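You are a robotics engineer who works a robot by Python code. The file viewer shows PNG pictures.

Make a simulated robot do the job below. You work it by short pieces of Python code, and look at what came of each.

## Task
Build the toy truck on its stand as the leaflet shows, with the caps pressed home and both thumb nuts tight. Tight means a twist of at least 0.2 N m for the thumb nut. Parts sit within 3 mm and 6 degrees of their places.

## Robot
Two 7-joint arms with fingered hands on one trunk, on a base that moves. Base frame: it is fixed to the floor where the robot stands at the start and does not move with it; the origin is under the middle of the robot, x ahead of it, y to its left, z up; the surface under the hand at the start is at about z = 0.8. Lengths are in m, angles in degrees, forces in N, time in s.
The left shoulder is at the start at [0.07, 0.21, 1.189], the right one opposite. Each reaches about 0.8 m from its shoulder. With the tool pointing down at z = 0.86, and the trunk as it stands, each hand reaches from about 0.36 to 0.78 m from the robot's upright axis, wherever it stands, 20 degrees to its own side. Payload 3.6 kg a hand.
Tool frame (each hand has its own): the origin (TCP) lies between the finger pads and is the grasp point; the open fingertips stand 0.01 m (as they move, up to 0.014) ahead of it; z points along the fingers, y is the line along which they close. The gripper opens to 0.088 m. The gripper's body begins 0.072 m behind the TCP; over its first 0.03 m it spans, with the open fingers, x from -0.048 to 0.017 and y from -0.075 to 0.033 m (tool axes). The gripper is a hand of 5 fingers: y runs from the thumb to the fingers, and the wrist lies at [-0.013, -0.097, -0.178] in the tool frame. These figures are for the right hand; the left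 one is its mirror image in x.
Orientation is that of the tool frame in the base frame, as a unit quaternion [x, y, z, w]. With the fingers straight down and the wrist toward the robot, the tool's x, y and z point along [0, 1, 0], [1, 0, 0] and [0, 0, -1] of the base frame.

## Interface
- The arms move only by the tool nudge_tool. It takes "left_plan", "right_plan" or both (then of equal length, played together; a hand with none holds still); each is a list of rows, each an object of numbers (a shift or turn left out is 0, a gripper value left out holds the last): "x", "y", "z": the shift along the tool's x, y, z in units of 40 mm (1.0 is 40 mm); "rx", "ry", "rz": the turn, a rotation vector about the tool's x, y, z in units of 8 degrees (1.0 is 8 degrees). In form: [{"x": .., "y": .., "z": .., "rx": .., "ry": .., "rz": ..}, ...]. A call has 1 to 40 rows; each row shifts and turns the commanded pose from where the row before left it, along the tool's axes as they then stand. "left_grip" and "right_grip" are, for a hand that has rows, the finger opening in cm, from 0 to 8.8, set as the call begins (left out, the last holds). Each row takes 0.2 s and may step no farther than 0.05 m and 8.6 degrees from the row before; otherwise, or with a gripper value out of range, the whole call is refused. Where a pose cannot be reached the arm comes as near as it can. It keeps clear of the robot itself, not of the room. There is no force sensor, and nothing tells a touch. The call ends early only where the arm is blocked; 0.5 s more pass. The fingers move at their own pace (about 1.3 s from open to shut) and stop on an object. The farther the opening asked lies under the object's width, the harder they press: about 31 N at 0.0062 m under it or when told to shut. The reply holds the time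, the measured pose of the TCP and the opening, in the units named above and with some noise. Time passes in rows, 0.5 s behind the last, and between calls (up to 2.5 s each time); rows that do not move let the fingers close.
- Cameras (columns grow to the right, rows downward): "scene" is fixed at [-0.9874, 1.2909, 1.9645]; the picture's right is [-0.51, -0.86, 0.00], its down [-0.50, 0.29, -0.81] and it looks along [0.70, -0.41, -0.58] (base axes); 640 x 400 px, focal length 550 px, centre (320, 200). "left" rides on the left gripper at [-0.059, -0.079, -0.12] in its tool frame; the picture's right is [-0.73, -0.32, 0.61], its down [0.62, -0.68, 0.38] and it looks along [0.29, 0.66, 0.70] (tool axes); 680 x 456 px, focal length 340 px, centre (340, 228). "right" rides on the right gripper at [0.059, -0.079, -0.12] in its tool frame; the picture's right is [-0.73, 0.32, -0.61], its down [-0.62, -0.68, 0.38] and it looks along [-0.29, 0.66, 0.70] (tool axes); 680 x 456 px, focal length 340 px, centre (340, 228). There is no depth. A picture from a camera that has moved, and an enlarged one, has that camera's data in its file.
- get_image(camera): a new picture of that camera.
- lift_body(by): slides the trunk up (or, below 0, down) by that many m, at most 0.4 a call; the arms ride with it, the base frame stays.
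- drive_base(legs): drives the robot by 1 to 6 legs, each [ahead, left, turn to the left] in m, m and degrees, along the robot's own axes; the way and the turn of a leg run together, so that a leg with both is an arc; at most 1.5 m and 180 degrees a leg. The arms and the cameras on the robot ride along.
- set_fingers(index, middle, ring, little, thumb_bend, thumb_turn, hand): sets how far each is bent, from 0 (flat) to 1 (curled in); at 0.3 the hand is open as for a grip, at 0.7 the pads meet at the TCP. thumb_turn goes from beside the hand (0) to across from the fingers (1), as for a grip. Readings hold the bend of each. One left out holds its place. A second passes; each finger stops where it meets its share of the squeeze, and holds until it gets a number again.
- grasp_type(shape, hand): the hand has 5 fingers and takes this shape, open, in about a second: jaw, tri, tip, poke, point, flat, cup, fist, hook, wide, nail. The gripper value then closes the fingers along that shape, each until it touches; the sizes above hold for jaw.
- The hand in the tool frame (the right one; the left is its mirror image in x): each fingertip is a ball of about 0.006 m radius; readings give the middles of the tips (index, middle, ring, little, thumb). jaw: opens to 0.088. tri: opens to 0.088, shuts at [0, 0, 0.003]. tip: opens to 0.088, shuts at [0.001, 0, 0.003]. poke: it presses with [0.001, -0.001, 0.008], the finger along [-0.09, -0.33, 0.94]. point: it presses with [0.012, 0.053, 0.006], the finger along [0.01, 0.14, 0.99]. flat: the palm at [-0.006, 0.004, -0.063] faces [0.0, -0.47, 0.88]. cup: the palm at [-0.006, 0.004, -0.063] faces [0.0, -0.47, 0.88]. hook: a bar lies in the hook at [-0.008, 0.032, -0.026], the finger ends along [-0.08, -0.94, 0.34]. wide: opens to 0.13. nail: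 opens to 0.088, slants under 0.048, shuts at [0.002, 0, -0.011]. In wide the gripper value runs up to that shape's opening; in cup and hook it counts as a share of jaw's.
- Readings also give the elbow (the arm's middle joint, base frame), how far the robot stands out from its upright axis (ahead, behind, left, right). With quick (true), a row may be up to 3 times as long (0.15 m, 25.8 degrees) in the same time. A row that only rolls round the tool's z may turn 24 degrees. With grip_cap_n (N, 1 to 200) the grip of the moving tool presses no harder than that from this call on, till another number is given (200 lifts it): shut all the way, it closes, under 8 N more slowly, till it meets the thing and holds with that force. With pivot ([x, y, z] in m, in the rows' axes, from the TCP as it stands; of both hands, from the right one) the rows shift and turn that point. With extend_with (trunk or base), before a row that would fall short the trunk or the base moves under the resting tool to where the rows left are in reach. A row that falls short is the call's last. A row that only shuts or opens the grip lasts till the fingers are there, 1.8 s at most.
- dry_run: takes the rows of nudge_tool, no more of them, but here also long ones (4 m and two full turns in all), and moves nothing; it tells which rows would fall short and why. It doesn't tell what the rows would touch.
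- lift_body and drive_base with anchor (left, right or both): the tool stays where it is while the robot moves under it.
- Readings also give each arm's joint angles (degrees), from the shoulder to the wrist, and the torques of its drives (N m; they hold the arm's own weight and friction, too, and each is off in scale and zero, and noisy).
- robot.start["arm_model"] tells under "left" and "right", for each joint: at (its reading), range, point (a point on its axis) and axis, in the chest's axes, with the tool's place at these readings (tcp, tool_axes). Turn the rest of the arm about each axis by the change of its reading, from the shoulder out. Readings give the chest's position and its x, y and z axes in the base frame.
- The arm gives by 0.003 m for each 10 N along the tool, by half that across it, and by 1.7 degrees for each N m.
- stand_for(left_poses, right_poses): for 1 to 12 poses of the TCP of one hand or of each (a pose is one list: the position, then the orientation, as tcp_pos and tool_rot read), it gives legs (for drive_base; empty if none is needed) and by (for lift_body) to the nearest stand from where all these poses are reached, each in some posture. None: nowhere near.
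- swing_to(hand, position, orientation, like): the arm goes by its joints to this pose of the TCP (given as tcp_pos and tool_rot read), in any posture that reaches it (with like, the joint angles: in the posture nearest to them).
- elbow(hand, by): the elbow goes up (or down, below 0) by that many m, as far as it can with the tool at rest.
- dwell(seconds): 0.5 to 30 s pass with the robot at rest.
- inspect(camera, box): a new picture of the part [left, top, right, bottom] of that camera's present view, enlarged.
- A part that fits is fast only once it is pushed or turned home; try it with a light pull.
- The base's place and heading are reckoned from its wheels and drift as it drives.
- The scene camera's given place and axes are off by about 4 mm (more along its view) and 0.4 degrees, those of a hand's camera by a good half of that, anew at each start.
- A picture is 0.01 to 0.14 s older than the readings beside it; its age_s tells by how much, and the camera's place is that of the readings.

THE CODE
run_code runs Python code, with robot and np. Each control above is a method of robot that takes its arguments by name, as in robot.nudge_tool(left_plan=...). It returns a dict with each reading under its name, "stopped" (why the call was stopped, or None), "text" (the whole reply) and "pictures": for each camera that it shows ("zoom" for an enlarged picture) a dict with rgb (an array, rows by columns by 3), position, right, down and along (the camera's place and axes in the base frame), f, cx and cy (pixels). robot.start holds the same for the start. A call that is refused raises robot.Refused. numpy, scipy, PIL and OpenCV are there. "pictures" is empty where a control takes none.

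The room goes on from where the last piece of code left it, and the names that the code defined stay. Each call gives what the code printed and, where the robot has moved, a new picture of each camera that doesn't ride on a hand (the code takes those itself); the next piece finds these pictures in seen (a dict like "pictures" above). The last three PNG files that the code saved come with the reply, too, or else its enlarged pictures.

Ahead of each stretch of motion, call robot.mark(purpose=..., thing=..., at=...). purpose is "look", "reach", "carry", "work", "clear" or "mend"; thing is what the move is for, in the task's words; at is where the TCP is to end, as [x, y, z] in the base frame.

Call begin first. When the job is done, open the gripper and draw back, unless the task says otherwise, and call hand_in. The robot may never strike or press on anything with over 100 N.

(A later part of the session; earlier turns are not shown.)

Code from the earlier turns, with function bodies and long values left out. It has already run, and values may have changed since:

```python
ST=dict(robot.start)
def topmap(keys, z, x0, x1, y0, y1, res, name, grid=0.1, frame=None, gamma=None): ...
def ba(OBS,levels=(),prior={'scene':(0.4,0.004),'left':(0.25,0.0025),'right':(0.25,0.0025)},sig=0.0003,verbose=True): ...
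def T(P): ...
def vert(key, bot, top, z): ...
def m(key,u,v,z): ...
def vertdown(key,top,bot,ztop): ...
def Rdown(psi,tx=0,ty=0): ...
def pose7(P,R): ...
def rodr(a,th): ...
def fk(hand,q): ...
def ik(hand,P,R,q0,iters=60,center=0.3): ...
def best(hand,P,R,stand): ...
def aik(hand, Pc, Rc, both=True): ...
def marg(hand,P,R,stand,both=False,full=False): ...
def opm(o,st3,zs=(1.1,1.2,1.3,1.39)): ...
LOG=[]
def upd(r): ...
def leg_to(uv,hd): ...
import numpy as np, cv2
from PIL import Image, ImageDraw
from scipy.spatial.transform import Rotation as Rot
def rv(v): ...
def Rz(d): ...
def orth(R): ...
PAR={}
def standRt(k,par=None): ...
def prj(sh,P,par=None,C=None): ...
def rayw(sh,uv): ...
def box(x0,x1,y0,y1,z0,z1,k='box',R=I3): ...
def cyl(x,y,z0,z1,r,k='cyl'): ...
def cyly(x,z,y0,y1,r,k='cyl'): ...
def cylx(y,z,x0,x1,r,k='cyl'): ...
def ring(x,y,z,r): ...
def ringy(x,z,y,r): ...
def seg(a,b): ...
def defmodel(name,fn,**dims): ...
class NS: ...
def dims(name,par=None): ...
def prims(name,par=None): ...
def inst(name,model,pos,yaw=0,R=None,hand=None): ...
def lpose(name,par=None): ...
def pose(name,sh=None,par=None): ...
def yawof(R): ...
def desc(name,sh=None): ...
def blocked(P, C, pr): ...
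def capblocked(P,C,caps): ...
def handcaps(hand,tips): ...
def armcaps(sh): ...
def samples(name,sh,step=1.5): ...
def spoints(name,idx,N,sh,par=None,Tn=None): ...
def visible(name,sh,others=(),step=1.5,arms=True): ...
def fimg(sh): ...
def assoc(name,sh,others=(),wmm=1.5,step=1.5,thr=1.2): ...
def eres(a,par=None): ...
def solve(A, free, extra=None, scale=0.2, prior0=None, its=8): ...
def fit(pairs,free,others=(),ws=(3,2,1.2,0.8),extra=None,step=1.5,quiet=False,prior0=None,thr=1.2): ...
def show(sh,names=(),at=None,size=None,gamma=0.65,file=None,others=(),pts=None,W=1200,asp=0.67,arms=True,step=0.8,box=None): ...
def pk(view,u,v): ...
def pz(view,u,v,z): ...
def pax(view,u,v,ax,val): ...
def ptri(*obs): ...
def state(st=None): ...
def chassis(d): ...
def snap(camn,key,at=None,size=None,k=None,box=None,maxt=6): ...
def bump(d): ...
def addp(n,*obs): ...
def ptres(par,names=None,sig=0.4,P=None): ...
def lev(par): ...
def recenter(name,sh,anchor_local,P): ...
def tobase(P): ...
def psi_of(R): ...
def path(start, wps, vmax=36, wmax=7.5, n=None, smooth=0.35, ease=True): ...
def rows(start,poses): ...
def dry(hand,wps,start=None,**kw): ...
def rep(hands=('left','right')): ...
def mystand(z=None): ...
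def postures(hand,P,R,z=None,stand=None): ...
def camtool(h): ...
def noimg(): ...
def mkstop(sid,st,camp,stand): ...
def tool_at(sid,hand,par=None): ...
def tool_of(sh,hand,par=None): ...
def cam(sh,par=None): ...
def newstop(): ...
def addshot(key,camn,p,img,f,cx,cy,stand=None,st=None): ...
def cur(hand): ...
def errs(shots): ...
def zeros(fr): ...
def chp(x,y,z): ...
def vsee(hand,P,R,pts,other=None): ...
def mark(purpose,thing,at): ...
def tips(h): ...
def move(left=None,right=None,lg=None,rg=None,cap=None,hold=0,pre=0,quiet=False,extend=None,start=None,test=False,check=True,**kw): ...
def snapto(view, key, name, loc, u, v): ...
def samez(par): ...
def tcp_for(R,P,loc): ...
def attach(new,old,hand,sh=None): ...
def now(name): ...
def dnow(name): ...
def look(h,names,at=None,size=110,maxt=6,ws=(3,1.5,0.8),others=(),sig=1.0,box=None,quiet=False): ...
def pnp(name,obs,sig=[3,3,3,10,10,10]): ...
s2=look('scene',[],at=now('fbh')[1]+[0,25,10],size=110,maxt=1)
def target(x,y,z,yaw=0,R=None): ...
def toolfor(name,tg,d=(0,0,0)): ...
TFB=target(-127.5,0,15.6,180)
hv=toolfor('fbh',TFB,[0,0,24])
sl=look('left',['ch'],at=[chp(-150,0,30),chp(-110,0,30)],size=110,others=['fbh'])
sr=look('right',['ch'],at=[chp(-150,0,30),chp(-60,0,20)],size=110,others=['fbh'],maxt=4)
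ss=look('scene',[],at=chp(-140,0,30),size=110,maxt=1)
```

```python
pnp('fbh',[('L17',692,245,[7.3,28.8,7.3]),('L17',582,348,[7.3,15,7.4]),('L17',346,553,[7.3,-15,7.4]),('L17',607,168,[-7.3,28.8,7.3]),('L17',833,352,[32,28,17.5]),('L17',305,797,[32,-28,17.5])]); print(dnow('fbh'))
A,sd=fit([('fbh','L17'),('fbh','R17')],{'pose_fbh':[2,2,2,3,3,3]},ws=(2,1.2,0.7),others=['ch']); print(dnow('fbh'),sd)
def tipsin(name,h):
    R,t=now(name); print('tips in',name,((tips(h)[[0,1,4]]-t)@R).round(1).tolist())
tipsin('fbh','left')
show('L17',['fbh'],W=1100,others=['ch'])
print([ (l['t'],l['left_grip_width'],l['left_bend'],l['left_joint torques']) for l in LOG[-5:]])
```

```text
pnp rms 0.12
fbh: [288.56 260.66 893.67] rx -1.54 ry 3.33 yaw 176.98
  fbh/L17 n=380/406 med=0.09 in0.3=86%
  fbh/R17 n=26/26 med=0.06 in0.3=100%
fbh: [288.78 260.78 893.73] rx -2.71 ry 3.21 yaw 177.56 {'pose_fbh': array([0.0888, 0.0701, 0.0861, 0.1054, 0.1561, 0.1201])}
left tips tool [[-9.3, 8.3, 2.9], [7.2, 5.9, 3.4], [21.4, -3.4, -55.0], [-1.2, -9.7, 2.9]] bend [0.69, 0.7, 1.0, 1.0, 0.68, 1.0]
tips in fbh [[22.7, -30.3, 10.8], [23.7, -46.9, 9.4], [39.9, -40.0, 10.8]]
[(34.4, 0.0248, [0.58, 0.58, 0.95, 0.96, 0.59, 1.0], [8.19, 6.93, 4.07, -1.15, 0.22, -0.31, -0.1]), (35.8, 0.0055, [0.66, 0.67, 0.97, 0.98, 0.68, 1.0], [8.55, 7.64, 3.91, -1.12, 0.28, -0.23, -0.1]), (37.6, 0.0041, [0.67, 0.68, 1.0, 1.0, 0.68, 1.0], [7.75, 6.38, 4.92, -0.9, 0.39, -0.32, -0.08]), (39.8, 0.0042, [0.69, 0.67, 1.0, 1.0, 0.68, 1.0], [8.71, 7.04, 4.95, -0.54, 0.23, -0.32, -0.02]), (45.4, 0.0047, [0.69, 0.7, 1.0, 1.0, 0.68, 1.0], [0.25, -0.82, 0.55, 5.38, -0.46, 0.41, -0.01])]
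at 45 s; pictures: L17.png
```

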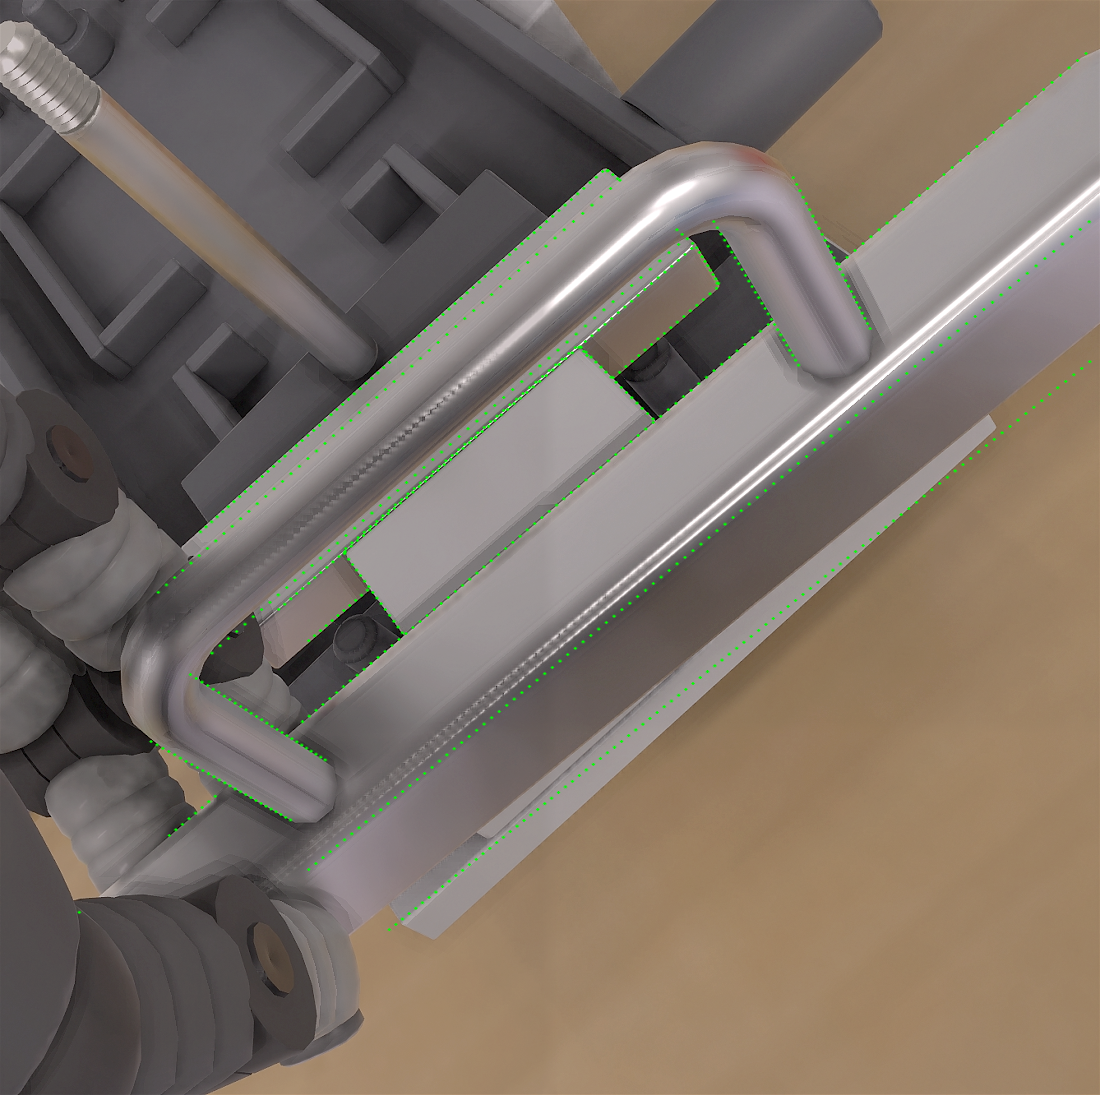

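```python
def holes_err(name,tg,locs):
    R,t=now(name); out=[]
    for l in locs:
        l=np.array(l,float); out.append((R@l+t-(tg[0]@l+tg[1])).round(2).tolist())
    print(name,'errors',out,'rot',np.degrees(Rot.from_matrix(R@tg[0].T).as_rotvec()).round(2))
r=move(left=[toolfor('fbh',TFB,[0,0,11.5])],vmax=6); tipsin('fbh','left')
sl=look('left',['ch'],at=[chp(-150,0,25),chp(-110,0,25)],size=100,others=['fbh'])
sr=look('right',['ch'],box=[0,0,200,130],others=['fbh'],maxt=2)
A,sd=fit([('fbh',sl),('fbh',sr)],{'pose_fbh':[2,2,2,3,3,3]},ws=(2,1.2,0.7),others=['ch']); holes_err('fbh',TFB,[[0,22,0],[0,-22,0]])
show(sl,['fbh','ch'],W=1000); show(sr,['fbh','ch'],W=900,box=[0,0,600,400])
```

```text
left rows 4 at [259.9 304.1 893.8] off [-1.6  0.8 -0.2] deg [-0.15  0.22  0.26] w 4.7 q [-17.3, 14.4, -48.8, 118.1, -27.7, -68.8, 49.2]
stop 18 t 46.7 chest z 1.3654
left tips tool [[-9.3, 8.3, 2.9], [7.6, 6.9, 2.8], [21.4, -3.4, -55.0], [-1.2, -9.7, 2.9]] bend [0.69, 0.7, 1.0, 1.0, 0.68, 1.0]
tips in fbh [[22.7, -30.3, 10.8], [22.6, -47.3, 10.0], [39.9, -40.0, 10.8]]
  ch/L18 n=676/676 med=0.08 in0.3=92%
err_18_left [ 0.01 -0.    0.    0.58 -0.44 -0.48]
  ch/R18 n=1167/1182 med=0.08 in0.3=89%
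err_18_right [ 0.01  0.01  0.01 -0.39  0.58  0.38]
  fbh/L18 n=351/403 med=0.09 in0.3=92%
  fbh/R18 n=70/70 med=0.05 in0.3=95%
fbh errors [[-0.56, 0.59, 10.71], [-0.87, 0.59, 10.7]] rot [-0.01  0.44  0.4 ]
at 47 s; pictures: scene, L18.png, R18.png
```

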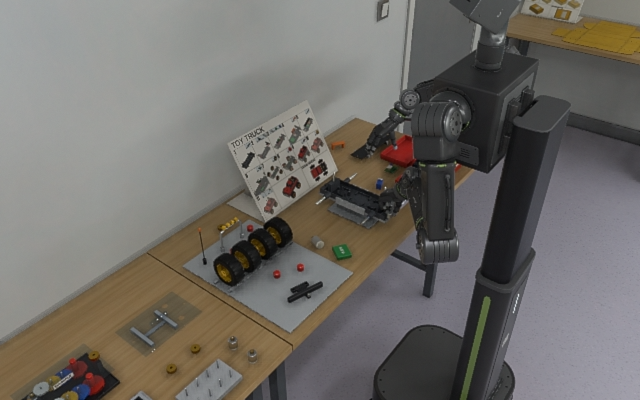

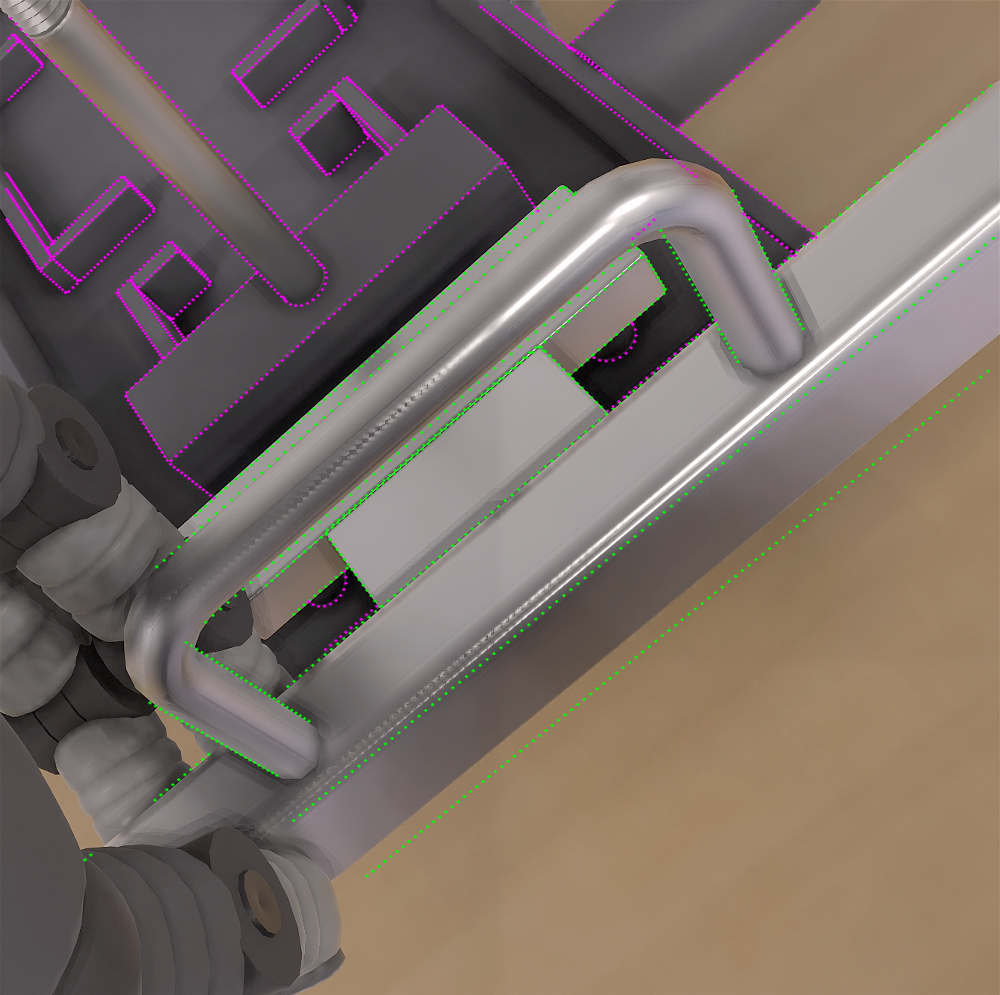

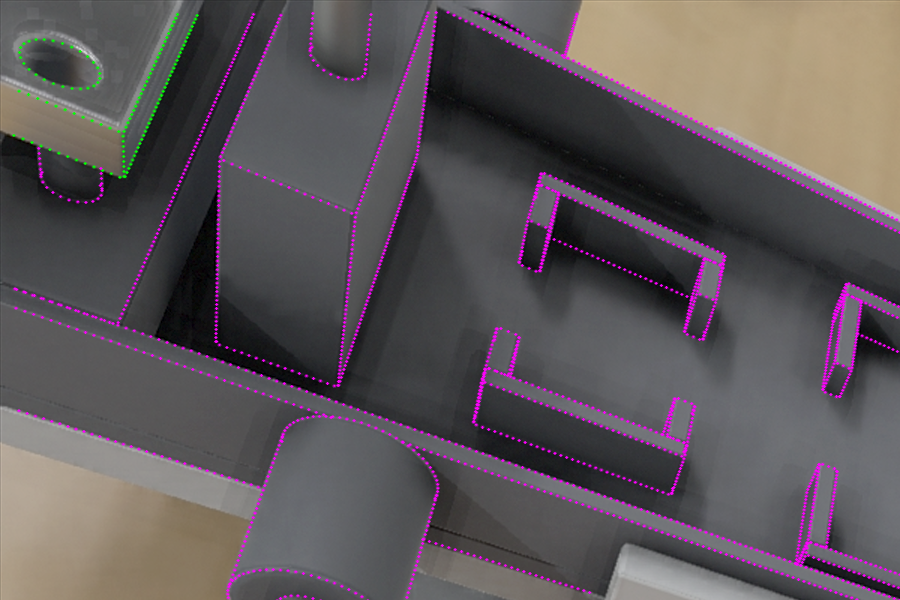

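```python
mark('work','front bumper',toolfor('fbh',TFB)[0])
r=move(left=[toolfor('fbh',TFB,[0,0,10.5])+(1.0,),toolfor('fbh',TFB,[0,0,5.5])+(2.0,)],ease=False,smooth=0)
holes_err('fbh',TFB,[[0,22,0],[0,-22,0]])
sl=look('left',['ch'],at=[chp(-150,0,25),chp(-110,0,25)],size=100,others=['fbh'],quiet=True)
sr=look('right',['ch'],box=[0,0,200,130],others=['fbh'],maxt=2,quiet=True)
holes_err('fbh',TFB,[[0,22,0],[0,-22,0]])
A,sd=fit([('fbh',sl),('fbh',sr)],{'pose_fbh':[2,2,2,3,3,3]},ws=(3,2,1.2,0.7),others=['ch']); holes_err('fbh',TFB,[[0,22,0],[0,-22,0]])
show(sr,['fbh','ch'],W=800,box=[0,0,450,300])
```

```text
left rows 4 at [261.6 303.2 889. ] off [ 0.2 -0.2  1.1] deg [-0.02 -0.11 -0.02] w 4.8 q [-17.1, 14.5, -48.8, 116.9, -27.9, -67.3, 49.5]
stop 19 t 47.9 chest z 1.3654
fbh errors [[0.2, -0.18, 6.67], [0.22, -0.18, 6.65]] rot [-0.02 -0.11 -0.02]
err_19_left [ 0.01  0.    0.    0.43  0.5  -1.26]
err_19_right [ 0.01  0.01  0.01 -0.38  0.57  0.39]
fbh errors [[0.63, 0.32, 5.4], [0.64, 0.32, 5.39]] rot [-0.01 -0.11 -0.02]
  fbh/L19 n=348/400 med=0.09 in0.3=86%
  fbh/R19 n=89/90 med=0.04 in0.3=95%
fbh errors [[0.64, 0.27, 5.58], [0.7, 0.27, 5.55]] rot [-0.04 -0.22 -0.08]
at 48 s; pictures: scene, R19.png
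```

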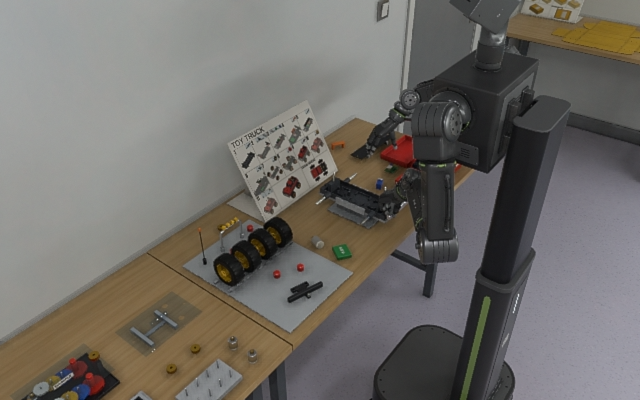

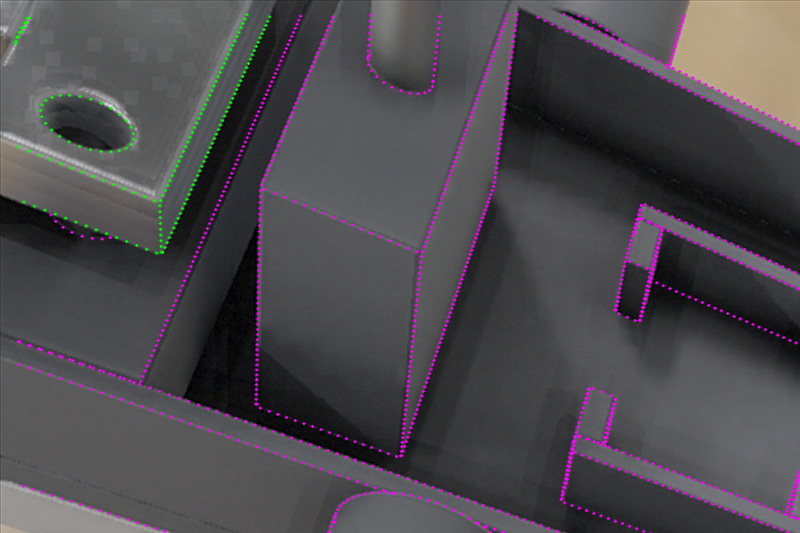

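```python
r=move(left=[toolfor('fbh',TFB,[0.25,0.1,-1.0])],vmax=2.2,ease=False)
sl=look('left',['ch'],at=[chp(-150,0,25),chp(-110,0,25)],size=100,others=['fbh'],quiet=True)
sr=look('right',['ch'],box=[0,0,200,130],others=['fbh'],maxt=2,quiet=True)
holes_err('fbh',TFB,[[0,22,0],[0,-22,0]])
A,sd=fit([('fbh',sl),('fbh',sr)],{'pose_fbh':[2,2,2,3,3,3]},ws=(3,2,1.2,0.7),others=['ch']); holes_err('fbh',TFB,[[0,22,0],[0,-22,0]])
print(ST['left_joint torques'])
show(sr,['fbh','ch'],W=800,box=[0,0,450,300])
```

```text
left rows 3 at [260.7 303.6 883.3] off [-0.9  0.2  2. ] deg [ 0.08 -0.25 -0.11] w 4.1 q [-17.2, 14.5, -48.7, 115.9, -28.1, -66.4, 50.0]
stop 20 t 48.8 chest z 1.3655
err_20_left [ 0.    0.01  0.01  0.51  0.13 -0.48]
err_20_right [ 0.    0.01  0.01 -0.34  0.49  0.35]
fbh errors [[-0.2, 0.39, 0.56], [-0.11, 0.39, 0.62]] rot [ 0.08 -0.24 -0.11]
  fbh/L20 n=345/401 med=0.14 in0.3=85%
  fbh/R20 n=104/105 med=0.03 in0.3=95%
fbh errors [[-0.0, 0.44, 0.74], [0.27, 0.44, 0.49]] rot [-0.32 -0.67 -0.35]
[0.78, -1.53, 0.34, 4.87, -0.33, 0.33, -0.06]
at 49 s; pictures: scene, R20.png
```

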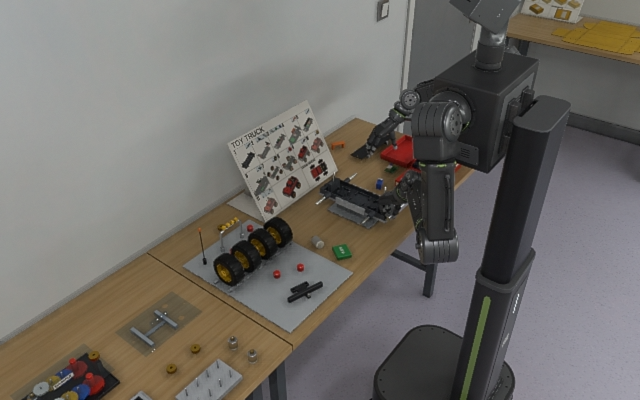

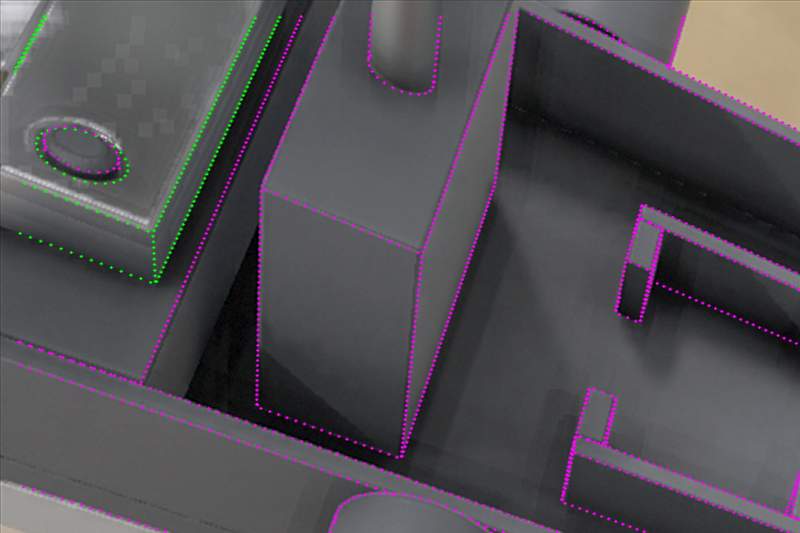

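```python
a=show(sr,[],W=700,box=[0,0,220,220],gamma=0.7,file=False); b=show(sl,[],at=chp(-127.5,0,18),size=75,W=700,asp=1,gamma=0.6,file=False)
Image.fromarray(np.hstack([a[:700],b[:700]])).save('c.png')
```

```text
at 49 s; pictures: c.png
```

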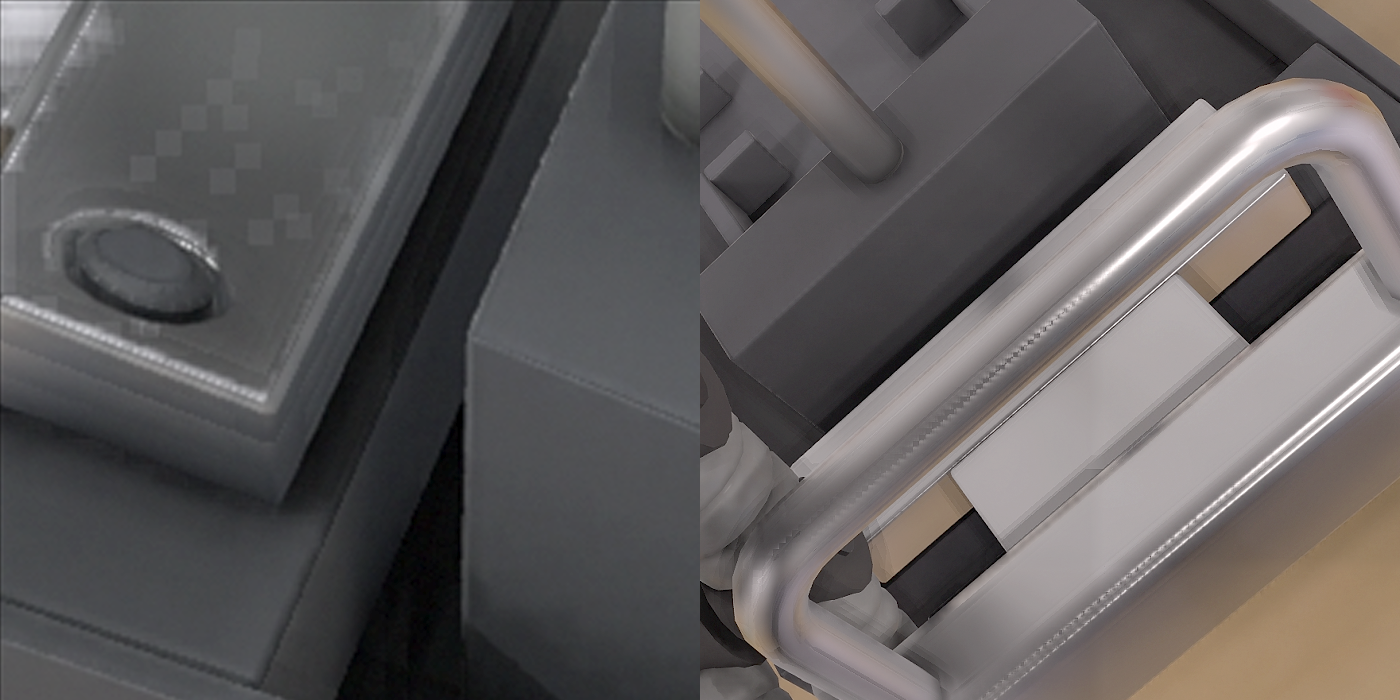

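```python
R,t=cur('left'); r=move(left=[(t+[0,0,-2.0],R)],vmax=1.0,ease=False)
sl=look('left',['ch'],at=[chp(-150,0,25),chp(-110,0,25)],size=100,others=['fbh'],quiet=True)
sr=look('right',['ch'],box=[0,0,200,130],others=['fbh'],maxt=2,quiet=True)
holes_err('fbh',TFB,[[0,22,0],[0,-22,0]])
A,sd=fit([('fbh',sl),('fbh',sr)],{'pose_fbh':[2,2,2,3,3,3]},ws=(3,2,1.2,0.7),others=['ch']); holes_err('fbh',TFB,[[0,22,0],[0,-22,0]])
print(ST['left_joint torques'])
show(sr,[],W=600,box=[0,0,220,220],gamma=0.7)
```

```text
left rows 2 at [261.5 303.8 882.5] off [ 0.3 -0.   1.7] deg [-0.07 -0.06  0.07] w 4.0 q [-17.2, 14.6, -48.7, 115.7, -28.2, -66.1, 50.1]
stop 21 t 49.3 chest z 1.3655
err_21_left [ 0.    0.01 -0.    0.19 -0.06 -0.71]
err_21_right [ 0.    0.01  0.01 -0.37  0.52  0.45]
fbh errors [[0.54, 0.39, -0.19], [0.76, 0.38, -0.48]] rot [-0.39 -0.72 -0.28]
  fbh/L21 n=301/359 med=0.09 in0.3=90%
  fbh/R21 n=103/104 med=0.04 in0.3=96%
fbh errors [[0.13, 0.23, 2.02], [0.54, 0.21, 0.87]] rot [-1.52 -2.05 -0.5 ]
[0.07, -0.49, 0.71, 4.33, -0.26, 0.18, -0.05]
at 49 s; pictures: scene, R21.png
```

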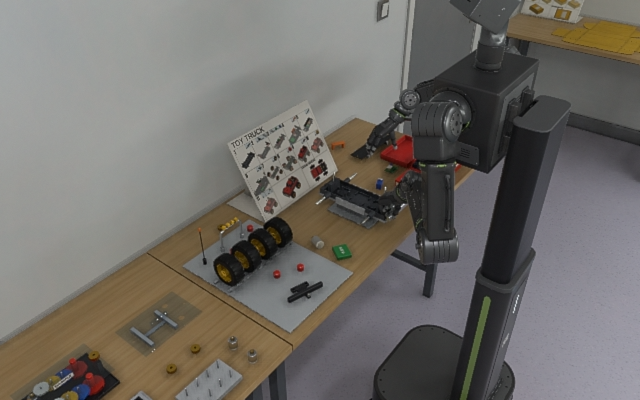

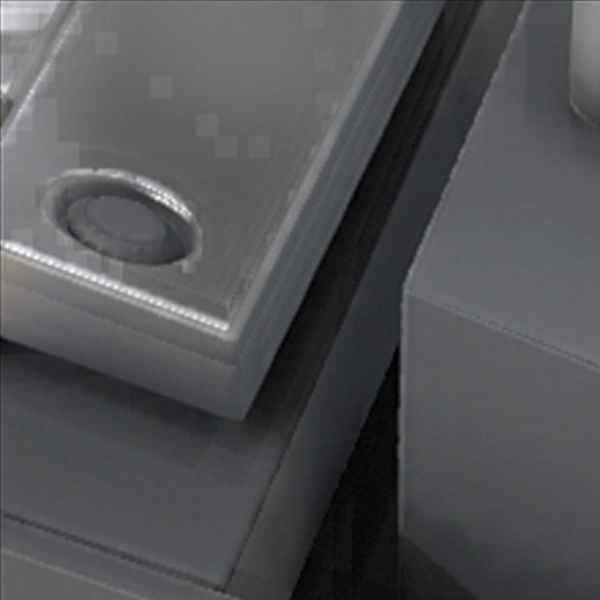

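```python
mark('clear','front bumper',cur('left')[1]+[0,0,60])
R,t=cur('left'); r=move(left=[(t+[0,0,3.0],R)],vmax=1.5,ease=False)
r=move(left=[],lg=24,n=0); tipsin('fbh','left')
inst('fbA','fb',TFB[1]+[0,0,0.5],R=TFB[0])
sl=look('left',['ch'],at=[chp(-150,0,25),chp(-110,0,25)],size=100,others=['fbA'],quiet=True)
sr=look('right',['ch'],box=[0,0,200,130],others=['fbA'],maxt=2,quiet=True)
A,sd=fit([('fbA',sl),('fbA',sr)],{'pose_fbA':[2,2,2,5,5,3]},ws=(3,2,1.2,0.7),others=['ch']); holes_err('fbA',TFB,[[0,22,0],[0,-22,0],[32,0,0]])
show(sr,[],W=600,box=[0,0,220,220],gamma=0.7); show(sl,['fbA'],others=['ch'],W=900)
```

```text
left rows 2 at [260.5 304.  883.1] off [-1.2  0.3 -1.8] deg [-0.04  0.06 -0.05] w 3.8 q [-17.3, 14.6, -48.7, 116.0, -28.2, -66.3, 50.0]
stop 22 t 50.2 chest z 1.3654
left rows 1 at [260.3 304.4 883.1] off [-0.1  0.4  0. ] deg [ 0.    0.03 -0.  ] w 23.9 q [-17.3, 14.6, -48.7, 116.0, -28.1, -66.3, 50.0]
stop 23 t 51.9 chest z 1.3654
left tips tool [[-8.1, 17.5, 3.3], [6.5, 18.2, 3.1], [21.3, -6.5, -46.7], [0.6, -18.1, 2.9]] bend [0.59, 0.6, 0.96, 0.98, 0.59, 1.0]
tips in fbh [[13.5, -30.5, 9.5], [11.7, -45.0, 9.2], [48.3, -42.0, 11.5]]
err_23_left [ 0.01  0.    0.01  0.68 -0.28 -0.11]
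err_23_right [ 0.01 -0.    0.02 -0.04  0.26  0.4 ]
  fbA/L23 n=312/420 med=0.12 in0.3=87%
  fbA/R23 n=92/97 med=0.22 in0.3=61%
fbA errors [[0.48, 0.25, 1.8], [-0.15, 0.24, 2.32], [0.18, -0.2, 1.22]] rot [ 0.68 -1.49  0.8 ]
at 52 s; pictures: scene, R23.png, L23.png
```

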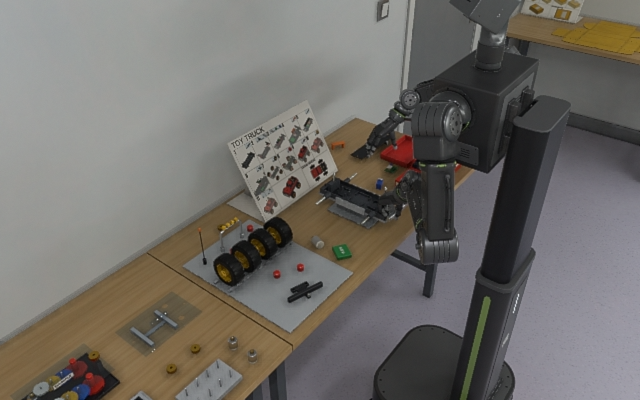

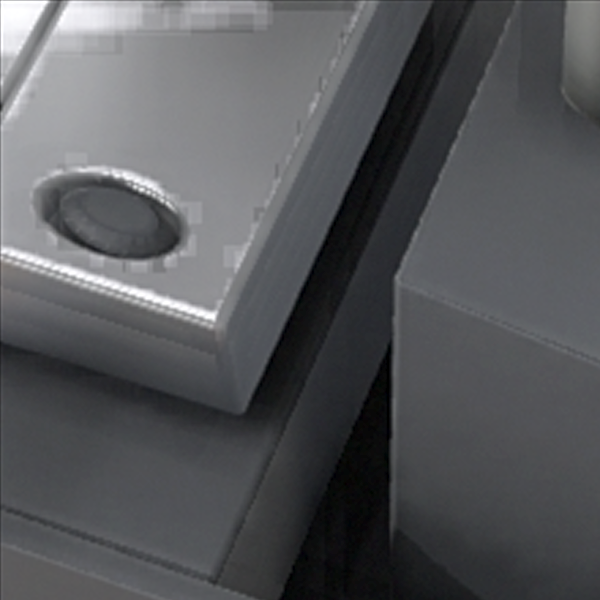

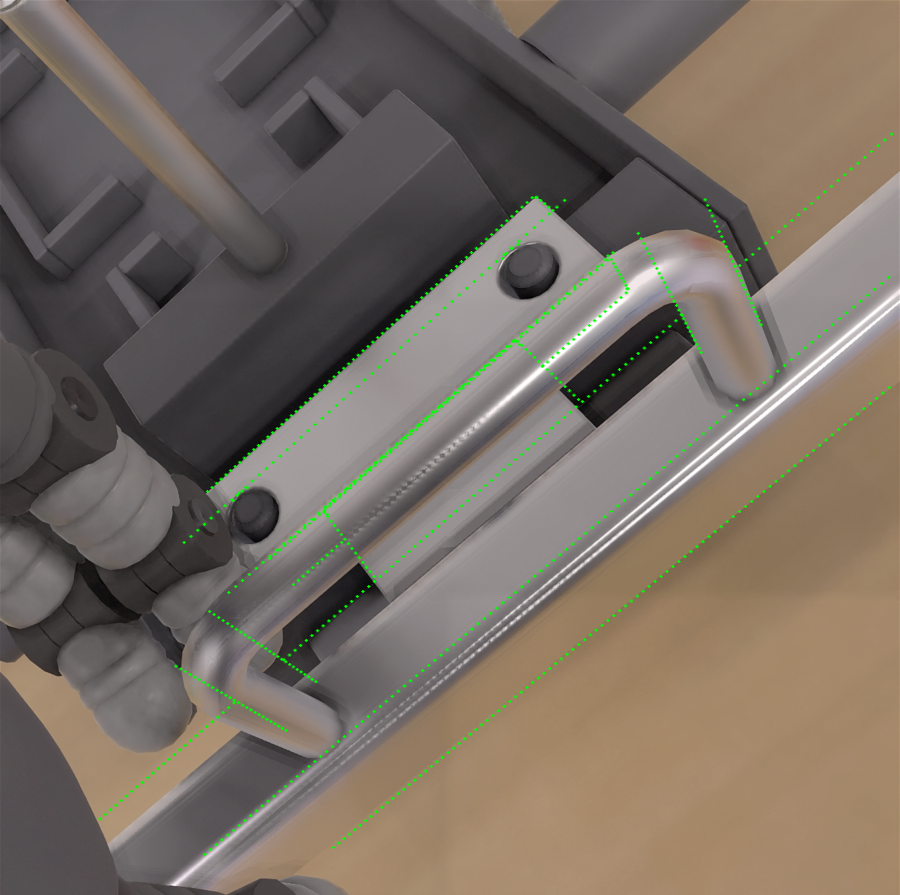

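```python
pnp('fbA',[('L23',535,197,[-7.3,28.8,7.3]),('L23',528,270,[0,22,7.3]),('L23',253,516,[0,-22,7.3]),('L23',738,378,[32,28,17.5]),('L23',316,735,[32,-28,17.5]),('L23',597,427,[26,15,10])],sig=[1,1,3,15,15,3])
holes_err('fbA',TFB,[[0,22,0],[0,-22,0],[32,0,0]])
A,sd=fit([('fbA',sl),('fbA',sr)],{'pose_fbA':[2,2,2,5,5,3]},ws=(1.5,1.2,0.7),others=['ch']); holes_err('fbA',TFB,[[0,22,0],[0,-22,0],[32,0,0]])
ss=look('scene',[],at=chp(-140,0,30),size=110,maxt=1)
show(sl,['fbA'],others=['ch'],W=900); show(ss,['fbA'],others=['ch'],W=900)
```

```text
pnp rms 0.67
fbA errors [[0.53, 0.39, 2.32], [1.0, 0.35, 0.75], [0.98, 0.58, -2.17]] rot [-2.08 -6.65 -0.49]
  fbA/L23 n=298/370 med=0.16 in0.3=74%
  fbA/R23 n=95/96 med=0.09 in0.3=86%
fbA errors [[0.59, 0.41, 2.08], [0.61, 0.4, 1.09], [0.81, 0.33, -2.05]] rot [-1.29 -6.52  0.05]
at 52 s; pictures: L23.png, S23.png
```

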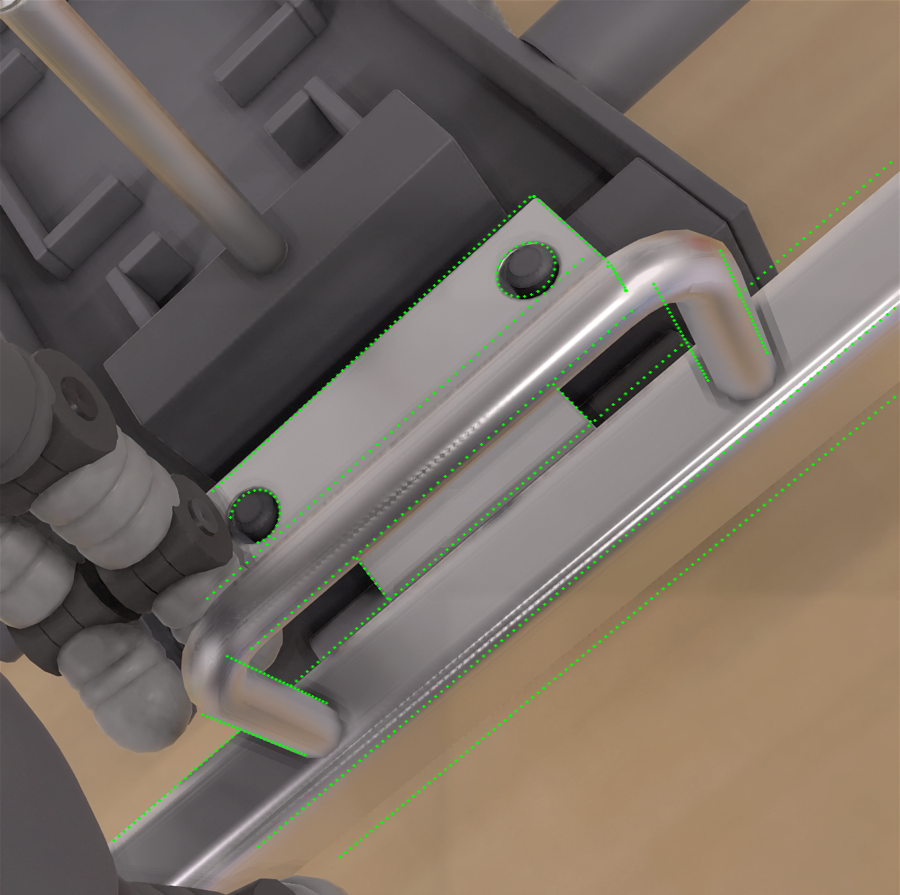

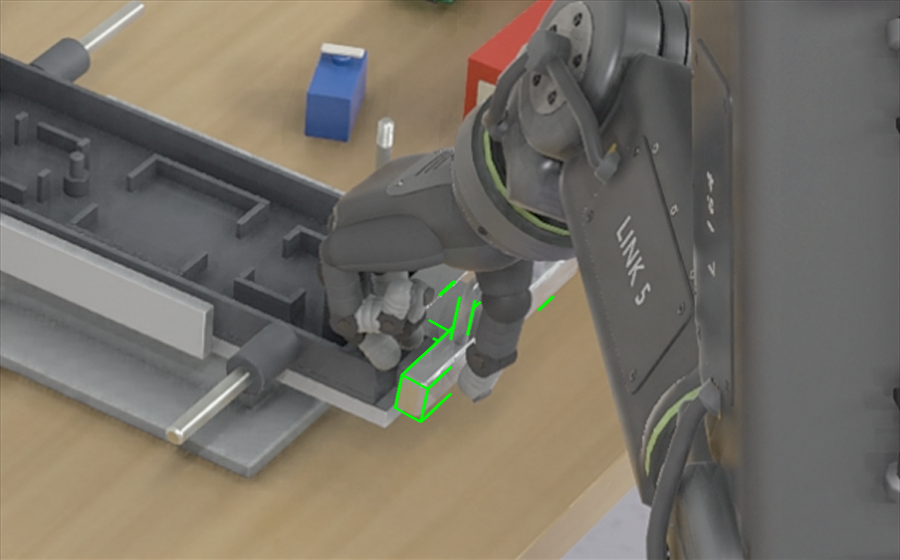

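```python
R,t=cur('left'); mark('clear','front bumper',t+[20,50,60])
wp=[(t+[0,12,14],R,10),(t+[8,45,55],Rdown(-25)),([300,345,950],Rdown(-70))]
r=move(left=wp,vmax=25)
PT=chp(-127.5,0,23.6); mark('reach','front bumper',PT+[12,53,12])
upd(robot.grasp_type(shape='point',hand='left')); newstop(); tp=tips('left'); print(ST['left_fingertips'])
tipl=np.array(ST['left_fingertips'][0])*1000; RP_=Rdown(-88)
pp=tcp_for(RP_,PT+[0,0,6],tipl); print(pp)
move(left=[(pp+[0,3,35],RP_),(pp+[0,0,8],RP_,10),(pp+[0,0,-9],RP_,4)],test=True)
ss=look('scene',[],at=cur('left')[1]+[0,0,20],size=160,maxt=1); show(ss,[],W=800)
```

```text
left rows 13 at [300.5 344.9 950.3] off [ 0.5 -0.1  0.3] deg [0.02 0.13 0.15] w 23.6 q [15.0, 42.2, -57.2, 123.7, 39.9, -56.9, -8.4]
stop 24 t 55.0 chest z 1.3652
left tips tool [[-11.7, 57.0, -1.4], [7.6, -6.9, -43.9], [21.0, -8.6, -46.1], [-14.7, 28.0, -21.4]] bend [0.25, 0.96, 0.96, 0.96, 0.98, 0.59]
[[-0.0117, 0.057, -0.0014], [0.0076, -0.0069, -0.0439], [0.021, -0.0086, -0.0461], [0.0318, -0.0094, -0.051], [-0.0147, 0.028, -0.0214]]
[301.2348 320.1923 881.7074]
n=11 every row is in reach
at 57 s; pictures: scene, S25.png
```

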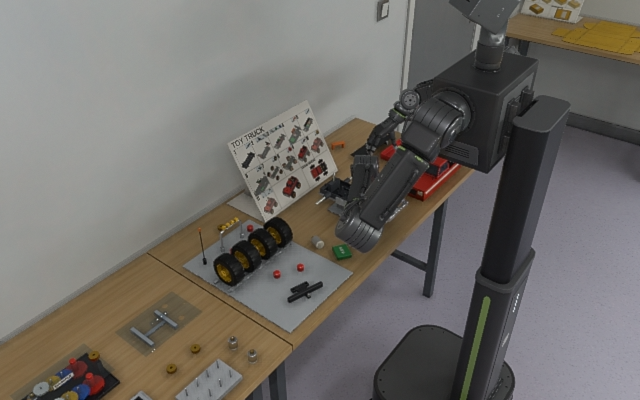

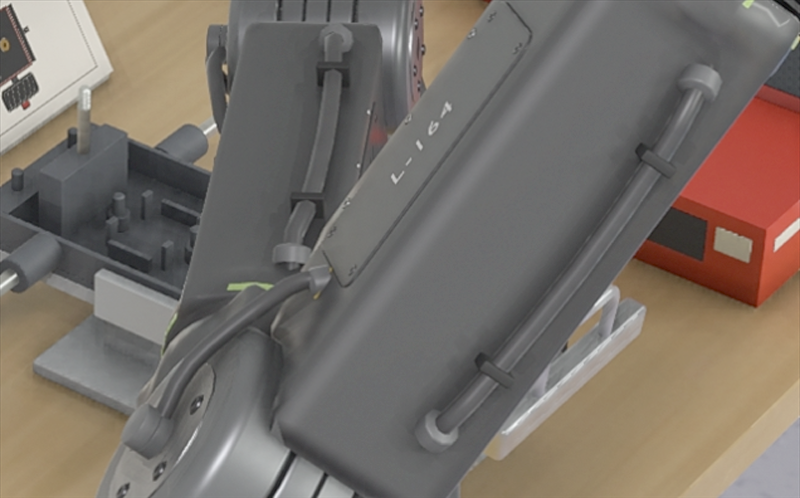

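```python
mark('work','front bumper',pp)
r=move(left=[(pp+[0,3,35],RP_),(pp+[0,0,6],RP_,12),(pp+[0,0,-6],RP_,3)],vmax=20); tp=tips('left'); print(tp[0])
sl=look('left',['ch'],at=[chp(-150,0,25),chp(-110,0,25)],size=100,others=['fbA'],quiet=True,maxt=4)
sr=look('right',['ch'],box=[0,0,200,130],others=['fbA'],maxt=2,quiet=True)
inst('fbA','fb',TFB[1]+[0,0,0.4],R=TFB[0])
A,sd=fit([('fbA',sl),('fbA',sr)],{'pose_fbA':[2,2,2,5,5,3]},ws=(2,1.2,0.7),others=['ch']); holes_err('fbA',TFB,[[0,22,0],[0,-22,0],[32,0,0]])
print(ST['left_joint torques'],LOG[-2]['left_joint torques'])
show(sr,[],W=600,box=[0,0,220,220],gamma=0.7); show(sl,['fbA'],others=['ch'],W=900)
```

```text
left rows 11 at [300.3 320.1 879.5] off [-0.9 -0.1  3.7] deg [-1.27  0.22 -0.22] w 0.0 q [21.1, 35.5, -66.4, 104.6, 55.8, -48.8, -36.9]
stop 26 t 59.4 chest z 1.3661
left tips tool [[-12.0, 54.7, -1.6], [8.3, -6.1, -48.4], [20.8, -8.4, -51.7], [-14.8, 25.9, -22.3]] bend [0.28, 1.0, 1.0, 1.0, 0.99, 0.87]
[290.0053 265.0727 882.3106]
err_26_left [-0.   -0.    0.01  0.87 -0.25 -0.4 ]
err_26_right [0.01 0.   0.01 1.4  0.27 0.15]
  fbA/L26 n=382/486 med=0.07 in0.3=85%
  fbA/R26 n=102/103 med=0.06 in0.3=97%
fbA errors [[0.04, 0.2, 0.58], [0.26, 0.2, 0.65], [0.15, 0.36, 0.76]] rot [ 0.09  0.26 -0.29]
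[4.19, 3.31, 1.81, 1.4, -0.57, -0.22, -0.2] [5.65, 3.36, 3.79, 4.56, -0.03, 0.42, -0.06]
at 59 s; pictures: scene, R26.png, L26.png
```

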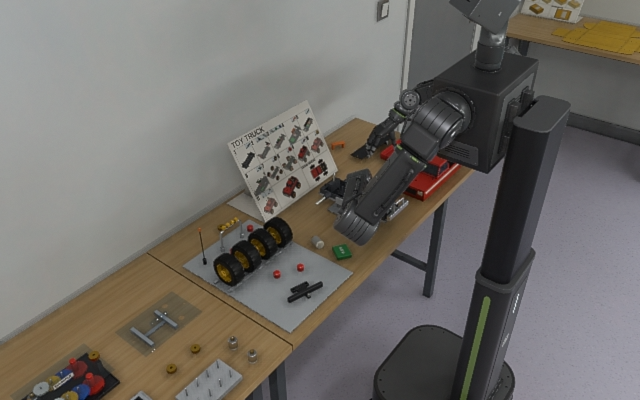

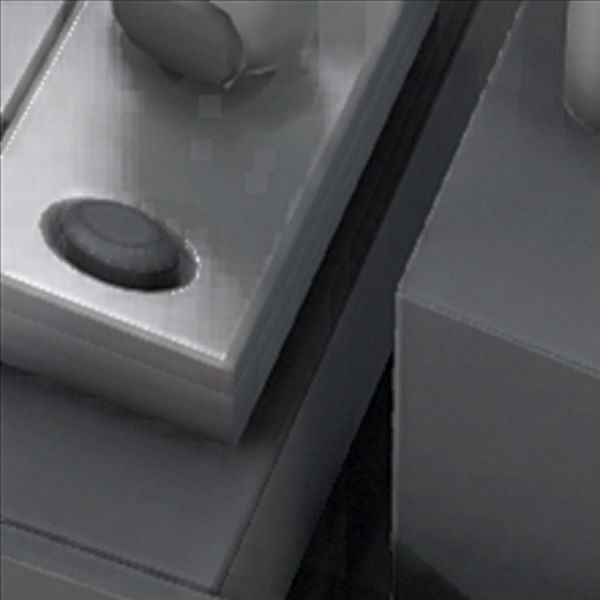

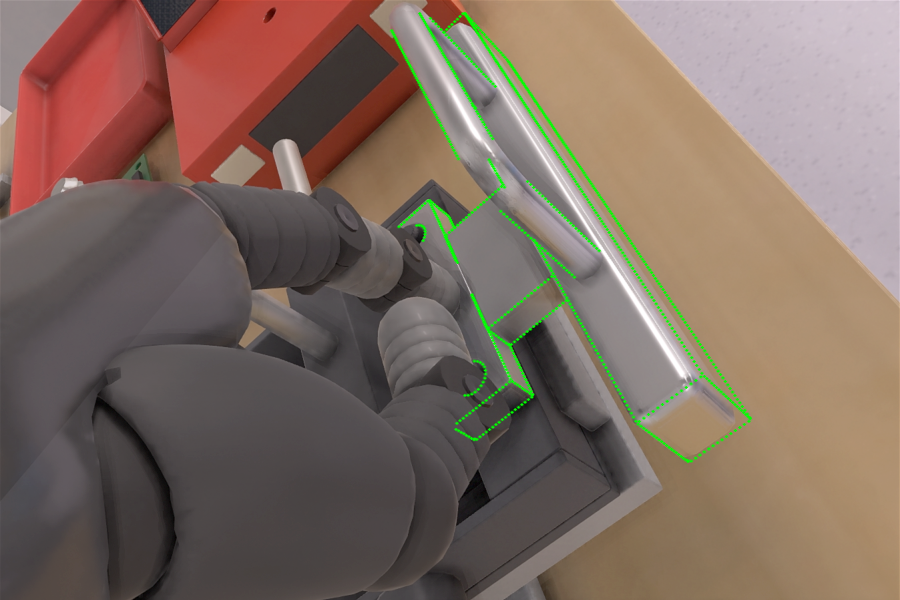

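```python
R,t=cur('left'); r=move(left=[(t+[0,0,-7],R)],vmax=2.5,ease=False); tp=tips('left'); print(tp[0])
sl=look('left',['ch'],at=[chp(-150,0,25),chp(-110,0,25)],size=100,others=['fbA'],quiet=True,maxt=4)
sr=look('right',['ch'],box=[0,0,200,130],others=['fbA'],maxt=2,quiet=True)
A,sd=fit([('fbA',sl),('fbA',sr)],{'pose_fbA':[2,2,2,5,5,3]},ws=(2,1.2,0.7),others=['ch']); holes_err('fbA',TFB,[[0,22,0],[0,-22,0],[32,0,0]])
print(ST['left_joint torques'])
show(sr,[],W=600,box=[0,0,220,220],gamma=0.7)
```

```text
left rows 3 at [300.6 319.8 878.6] off [-0.5  0.   6.5] deg [-1.42  0.16 -0.12] w 0.0 q [21.1, 35.5, -66.3, 103.5, 58.0, -47.1, -39.1]
stop 27 t 60.6 chest z 1.3659
left tips tool [[-12.8, 54.7, -0.8], [8.3, -6.1, -48.4], [20.8, -8.4, -51.7], [-14.8, 25.9, -22.3]] bend [0.27, 1.0, 1.0, 1.0, 0.99, 0.87]
[289.4331 264.8839 882.0306]
err_27_left [ 0.   -0.   -0.01  0.67  0.53 -0.98]
err_27_right [ 0.01  0.01 -0.01  1.31 -1.38  0.35]
  fbA/L27 n=373/475 med=0.16 in0.3=70%
  fbA/R27 n=105/109 med=0.02 in0.3=88%
fbA errors [[0.24, 0.45, 0.78], [0.36, 0.45, 1.25], [0.3, 0.54, 0.99]] rot [ 0.61 -0.05 -0.16]
[1.62, 3.82, -0.71, -2.15, -1.63, -0.86, -0.29]
at 61 s; pictures: scene, R27.png
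```

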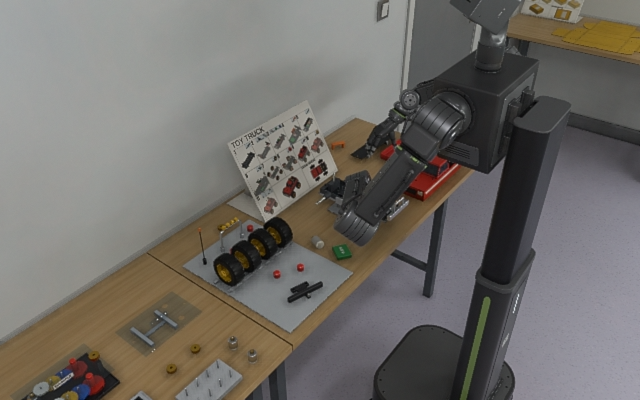

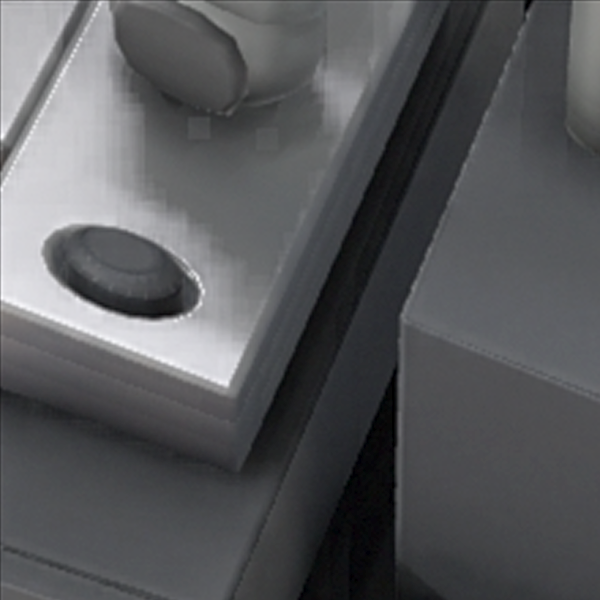

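```python
mark('clear','front bumper',pp+[0,15,40])
R,t=cur('left'); r=move(left=[(t+[0,0,22],R,6),(t+[0,10,45],R,14)]); tp=tips('left'); print(tp[0])
sl=look('left',['ch'],at=[chp(-150,0,25),chp(-110,0,25)],size=100,others=['fbA'],quiet=True,maxt=4)
sr=look('right',['ch'],box=[0,0,200,130],others=['fbA'],maxt=2,quiet=True)
A,sd=fit([('fbA',sl),('fbA',sr)],{'pose_fbA':[2,2,2,5,5,3]},ws=(3,2,1.2,0.7),others=['ch']); holes_err('fbA',TFB,[[0,22,0],[0,-22,0],[32,0,0]])
show(sr,[],W=600,box=[0,0,220,220],gamma=0.7); show(sl,['fbA','ch'],W=900)
```

```text
left rows 7 at [301.1 328.1 914.5] off [-0.2 -2.3 -8.1] deg [ 2.65 -0.35  0.25] w 0.0 q [22.5, 38.5, -64.9, 112.2, 54.8, -53.8, -31.8]
stop 28 t 62.6 chest z 1.3667
left tips tool [[-12.5, 52.4, 0.3], [8.3, -6.1, -48.4], [20.8, -8.4, -51.7], [-14.8, 25.9, -22.3]] bend [0.29, 1.0, 1.0, 1.0, 0.99, 0.87]
[290.391  275.2647 914.2483]
err_28_left [ 0.    0.   -0.   -0.16  0.49 -0.04]
err_28_right [ 0.    0.01 -0.    0.35 -0.15  0.68]
  fbA/L28 n=419/510 med=0.09 in0.3=86%
  fbA/R28 n=103/107 med=0.05 in0.3=93%
fbA errors [[0.18, 0.16, 0.96], [0.32, 0.16, 0.74], [0.25, 0.27, 0.85]] rot [-0.29 -0.01 -0.19]
at 63 s; pictures: scene, R28.png, L28.png
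```

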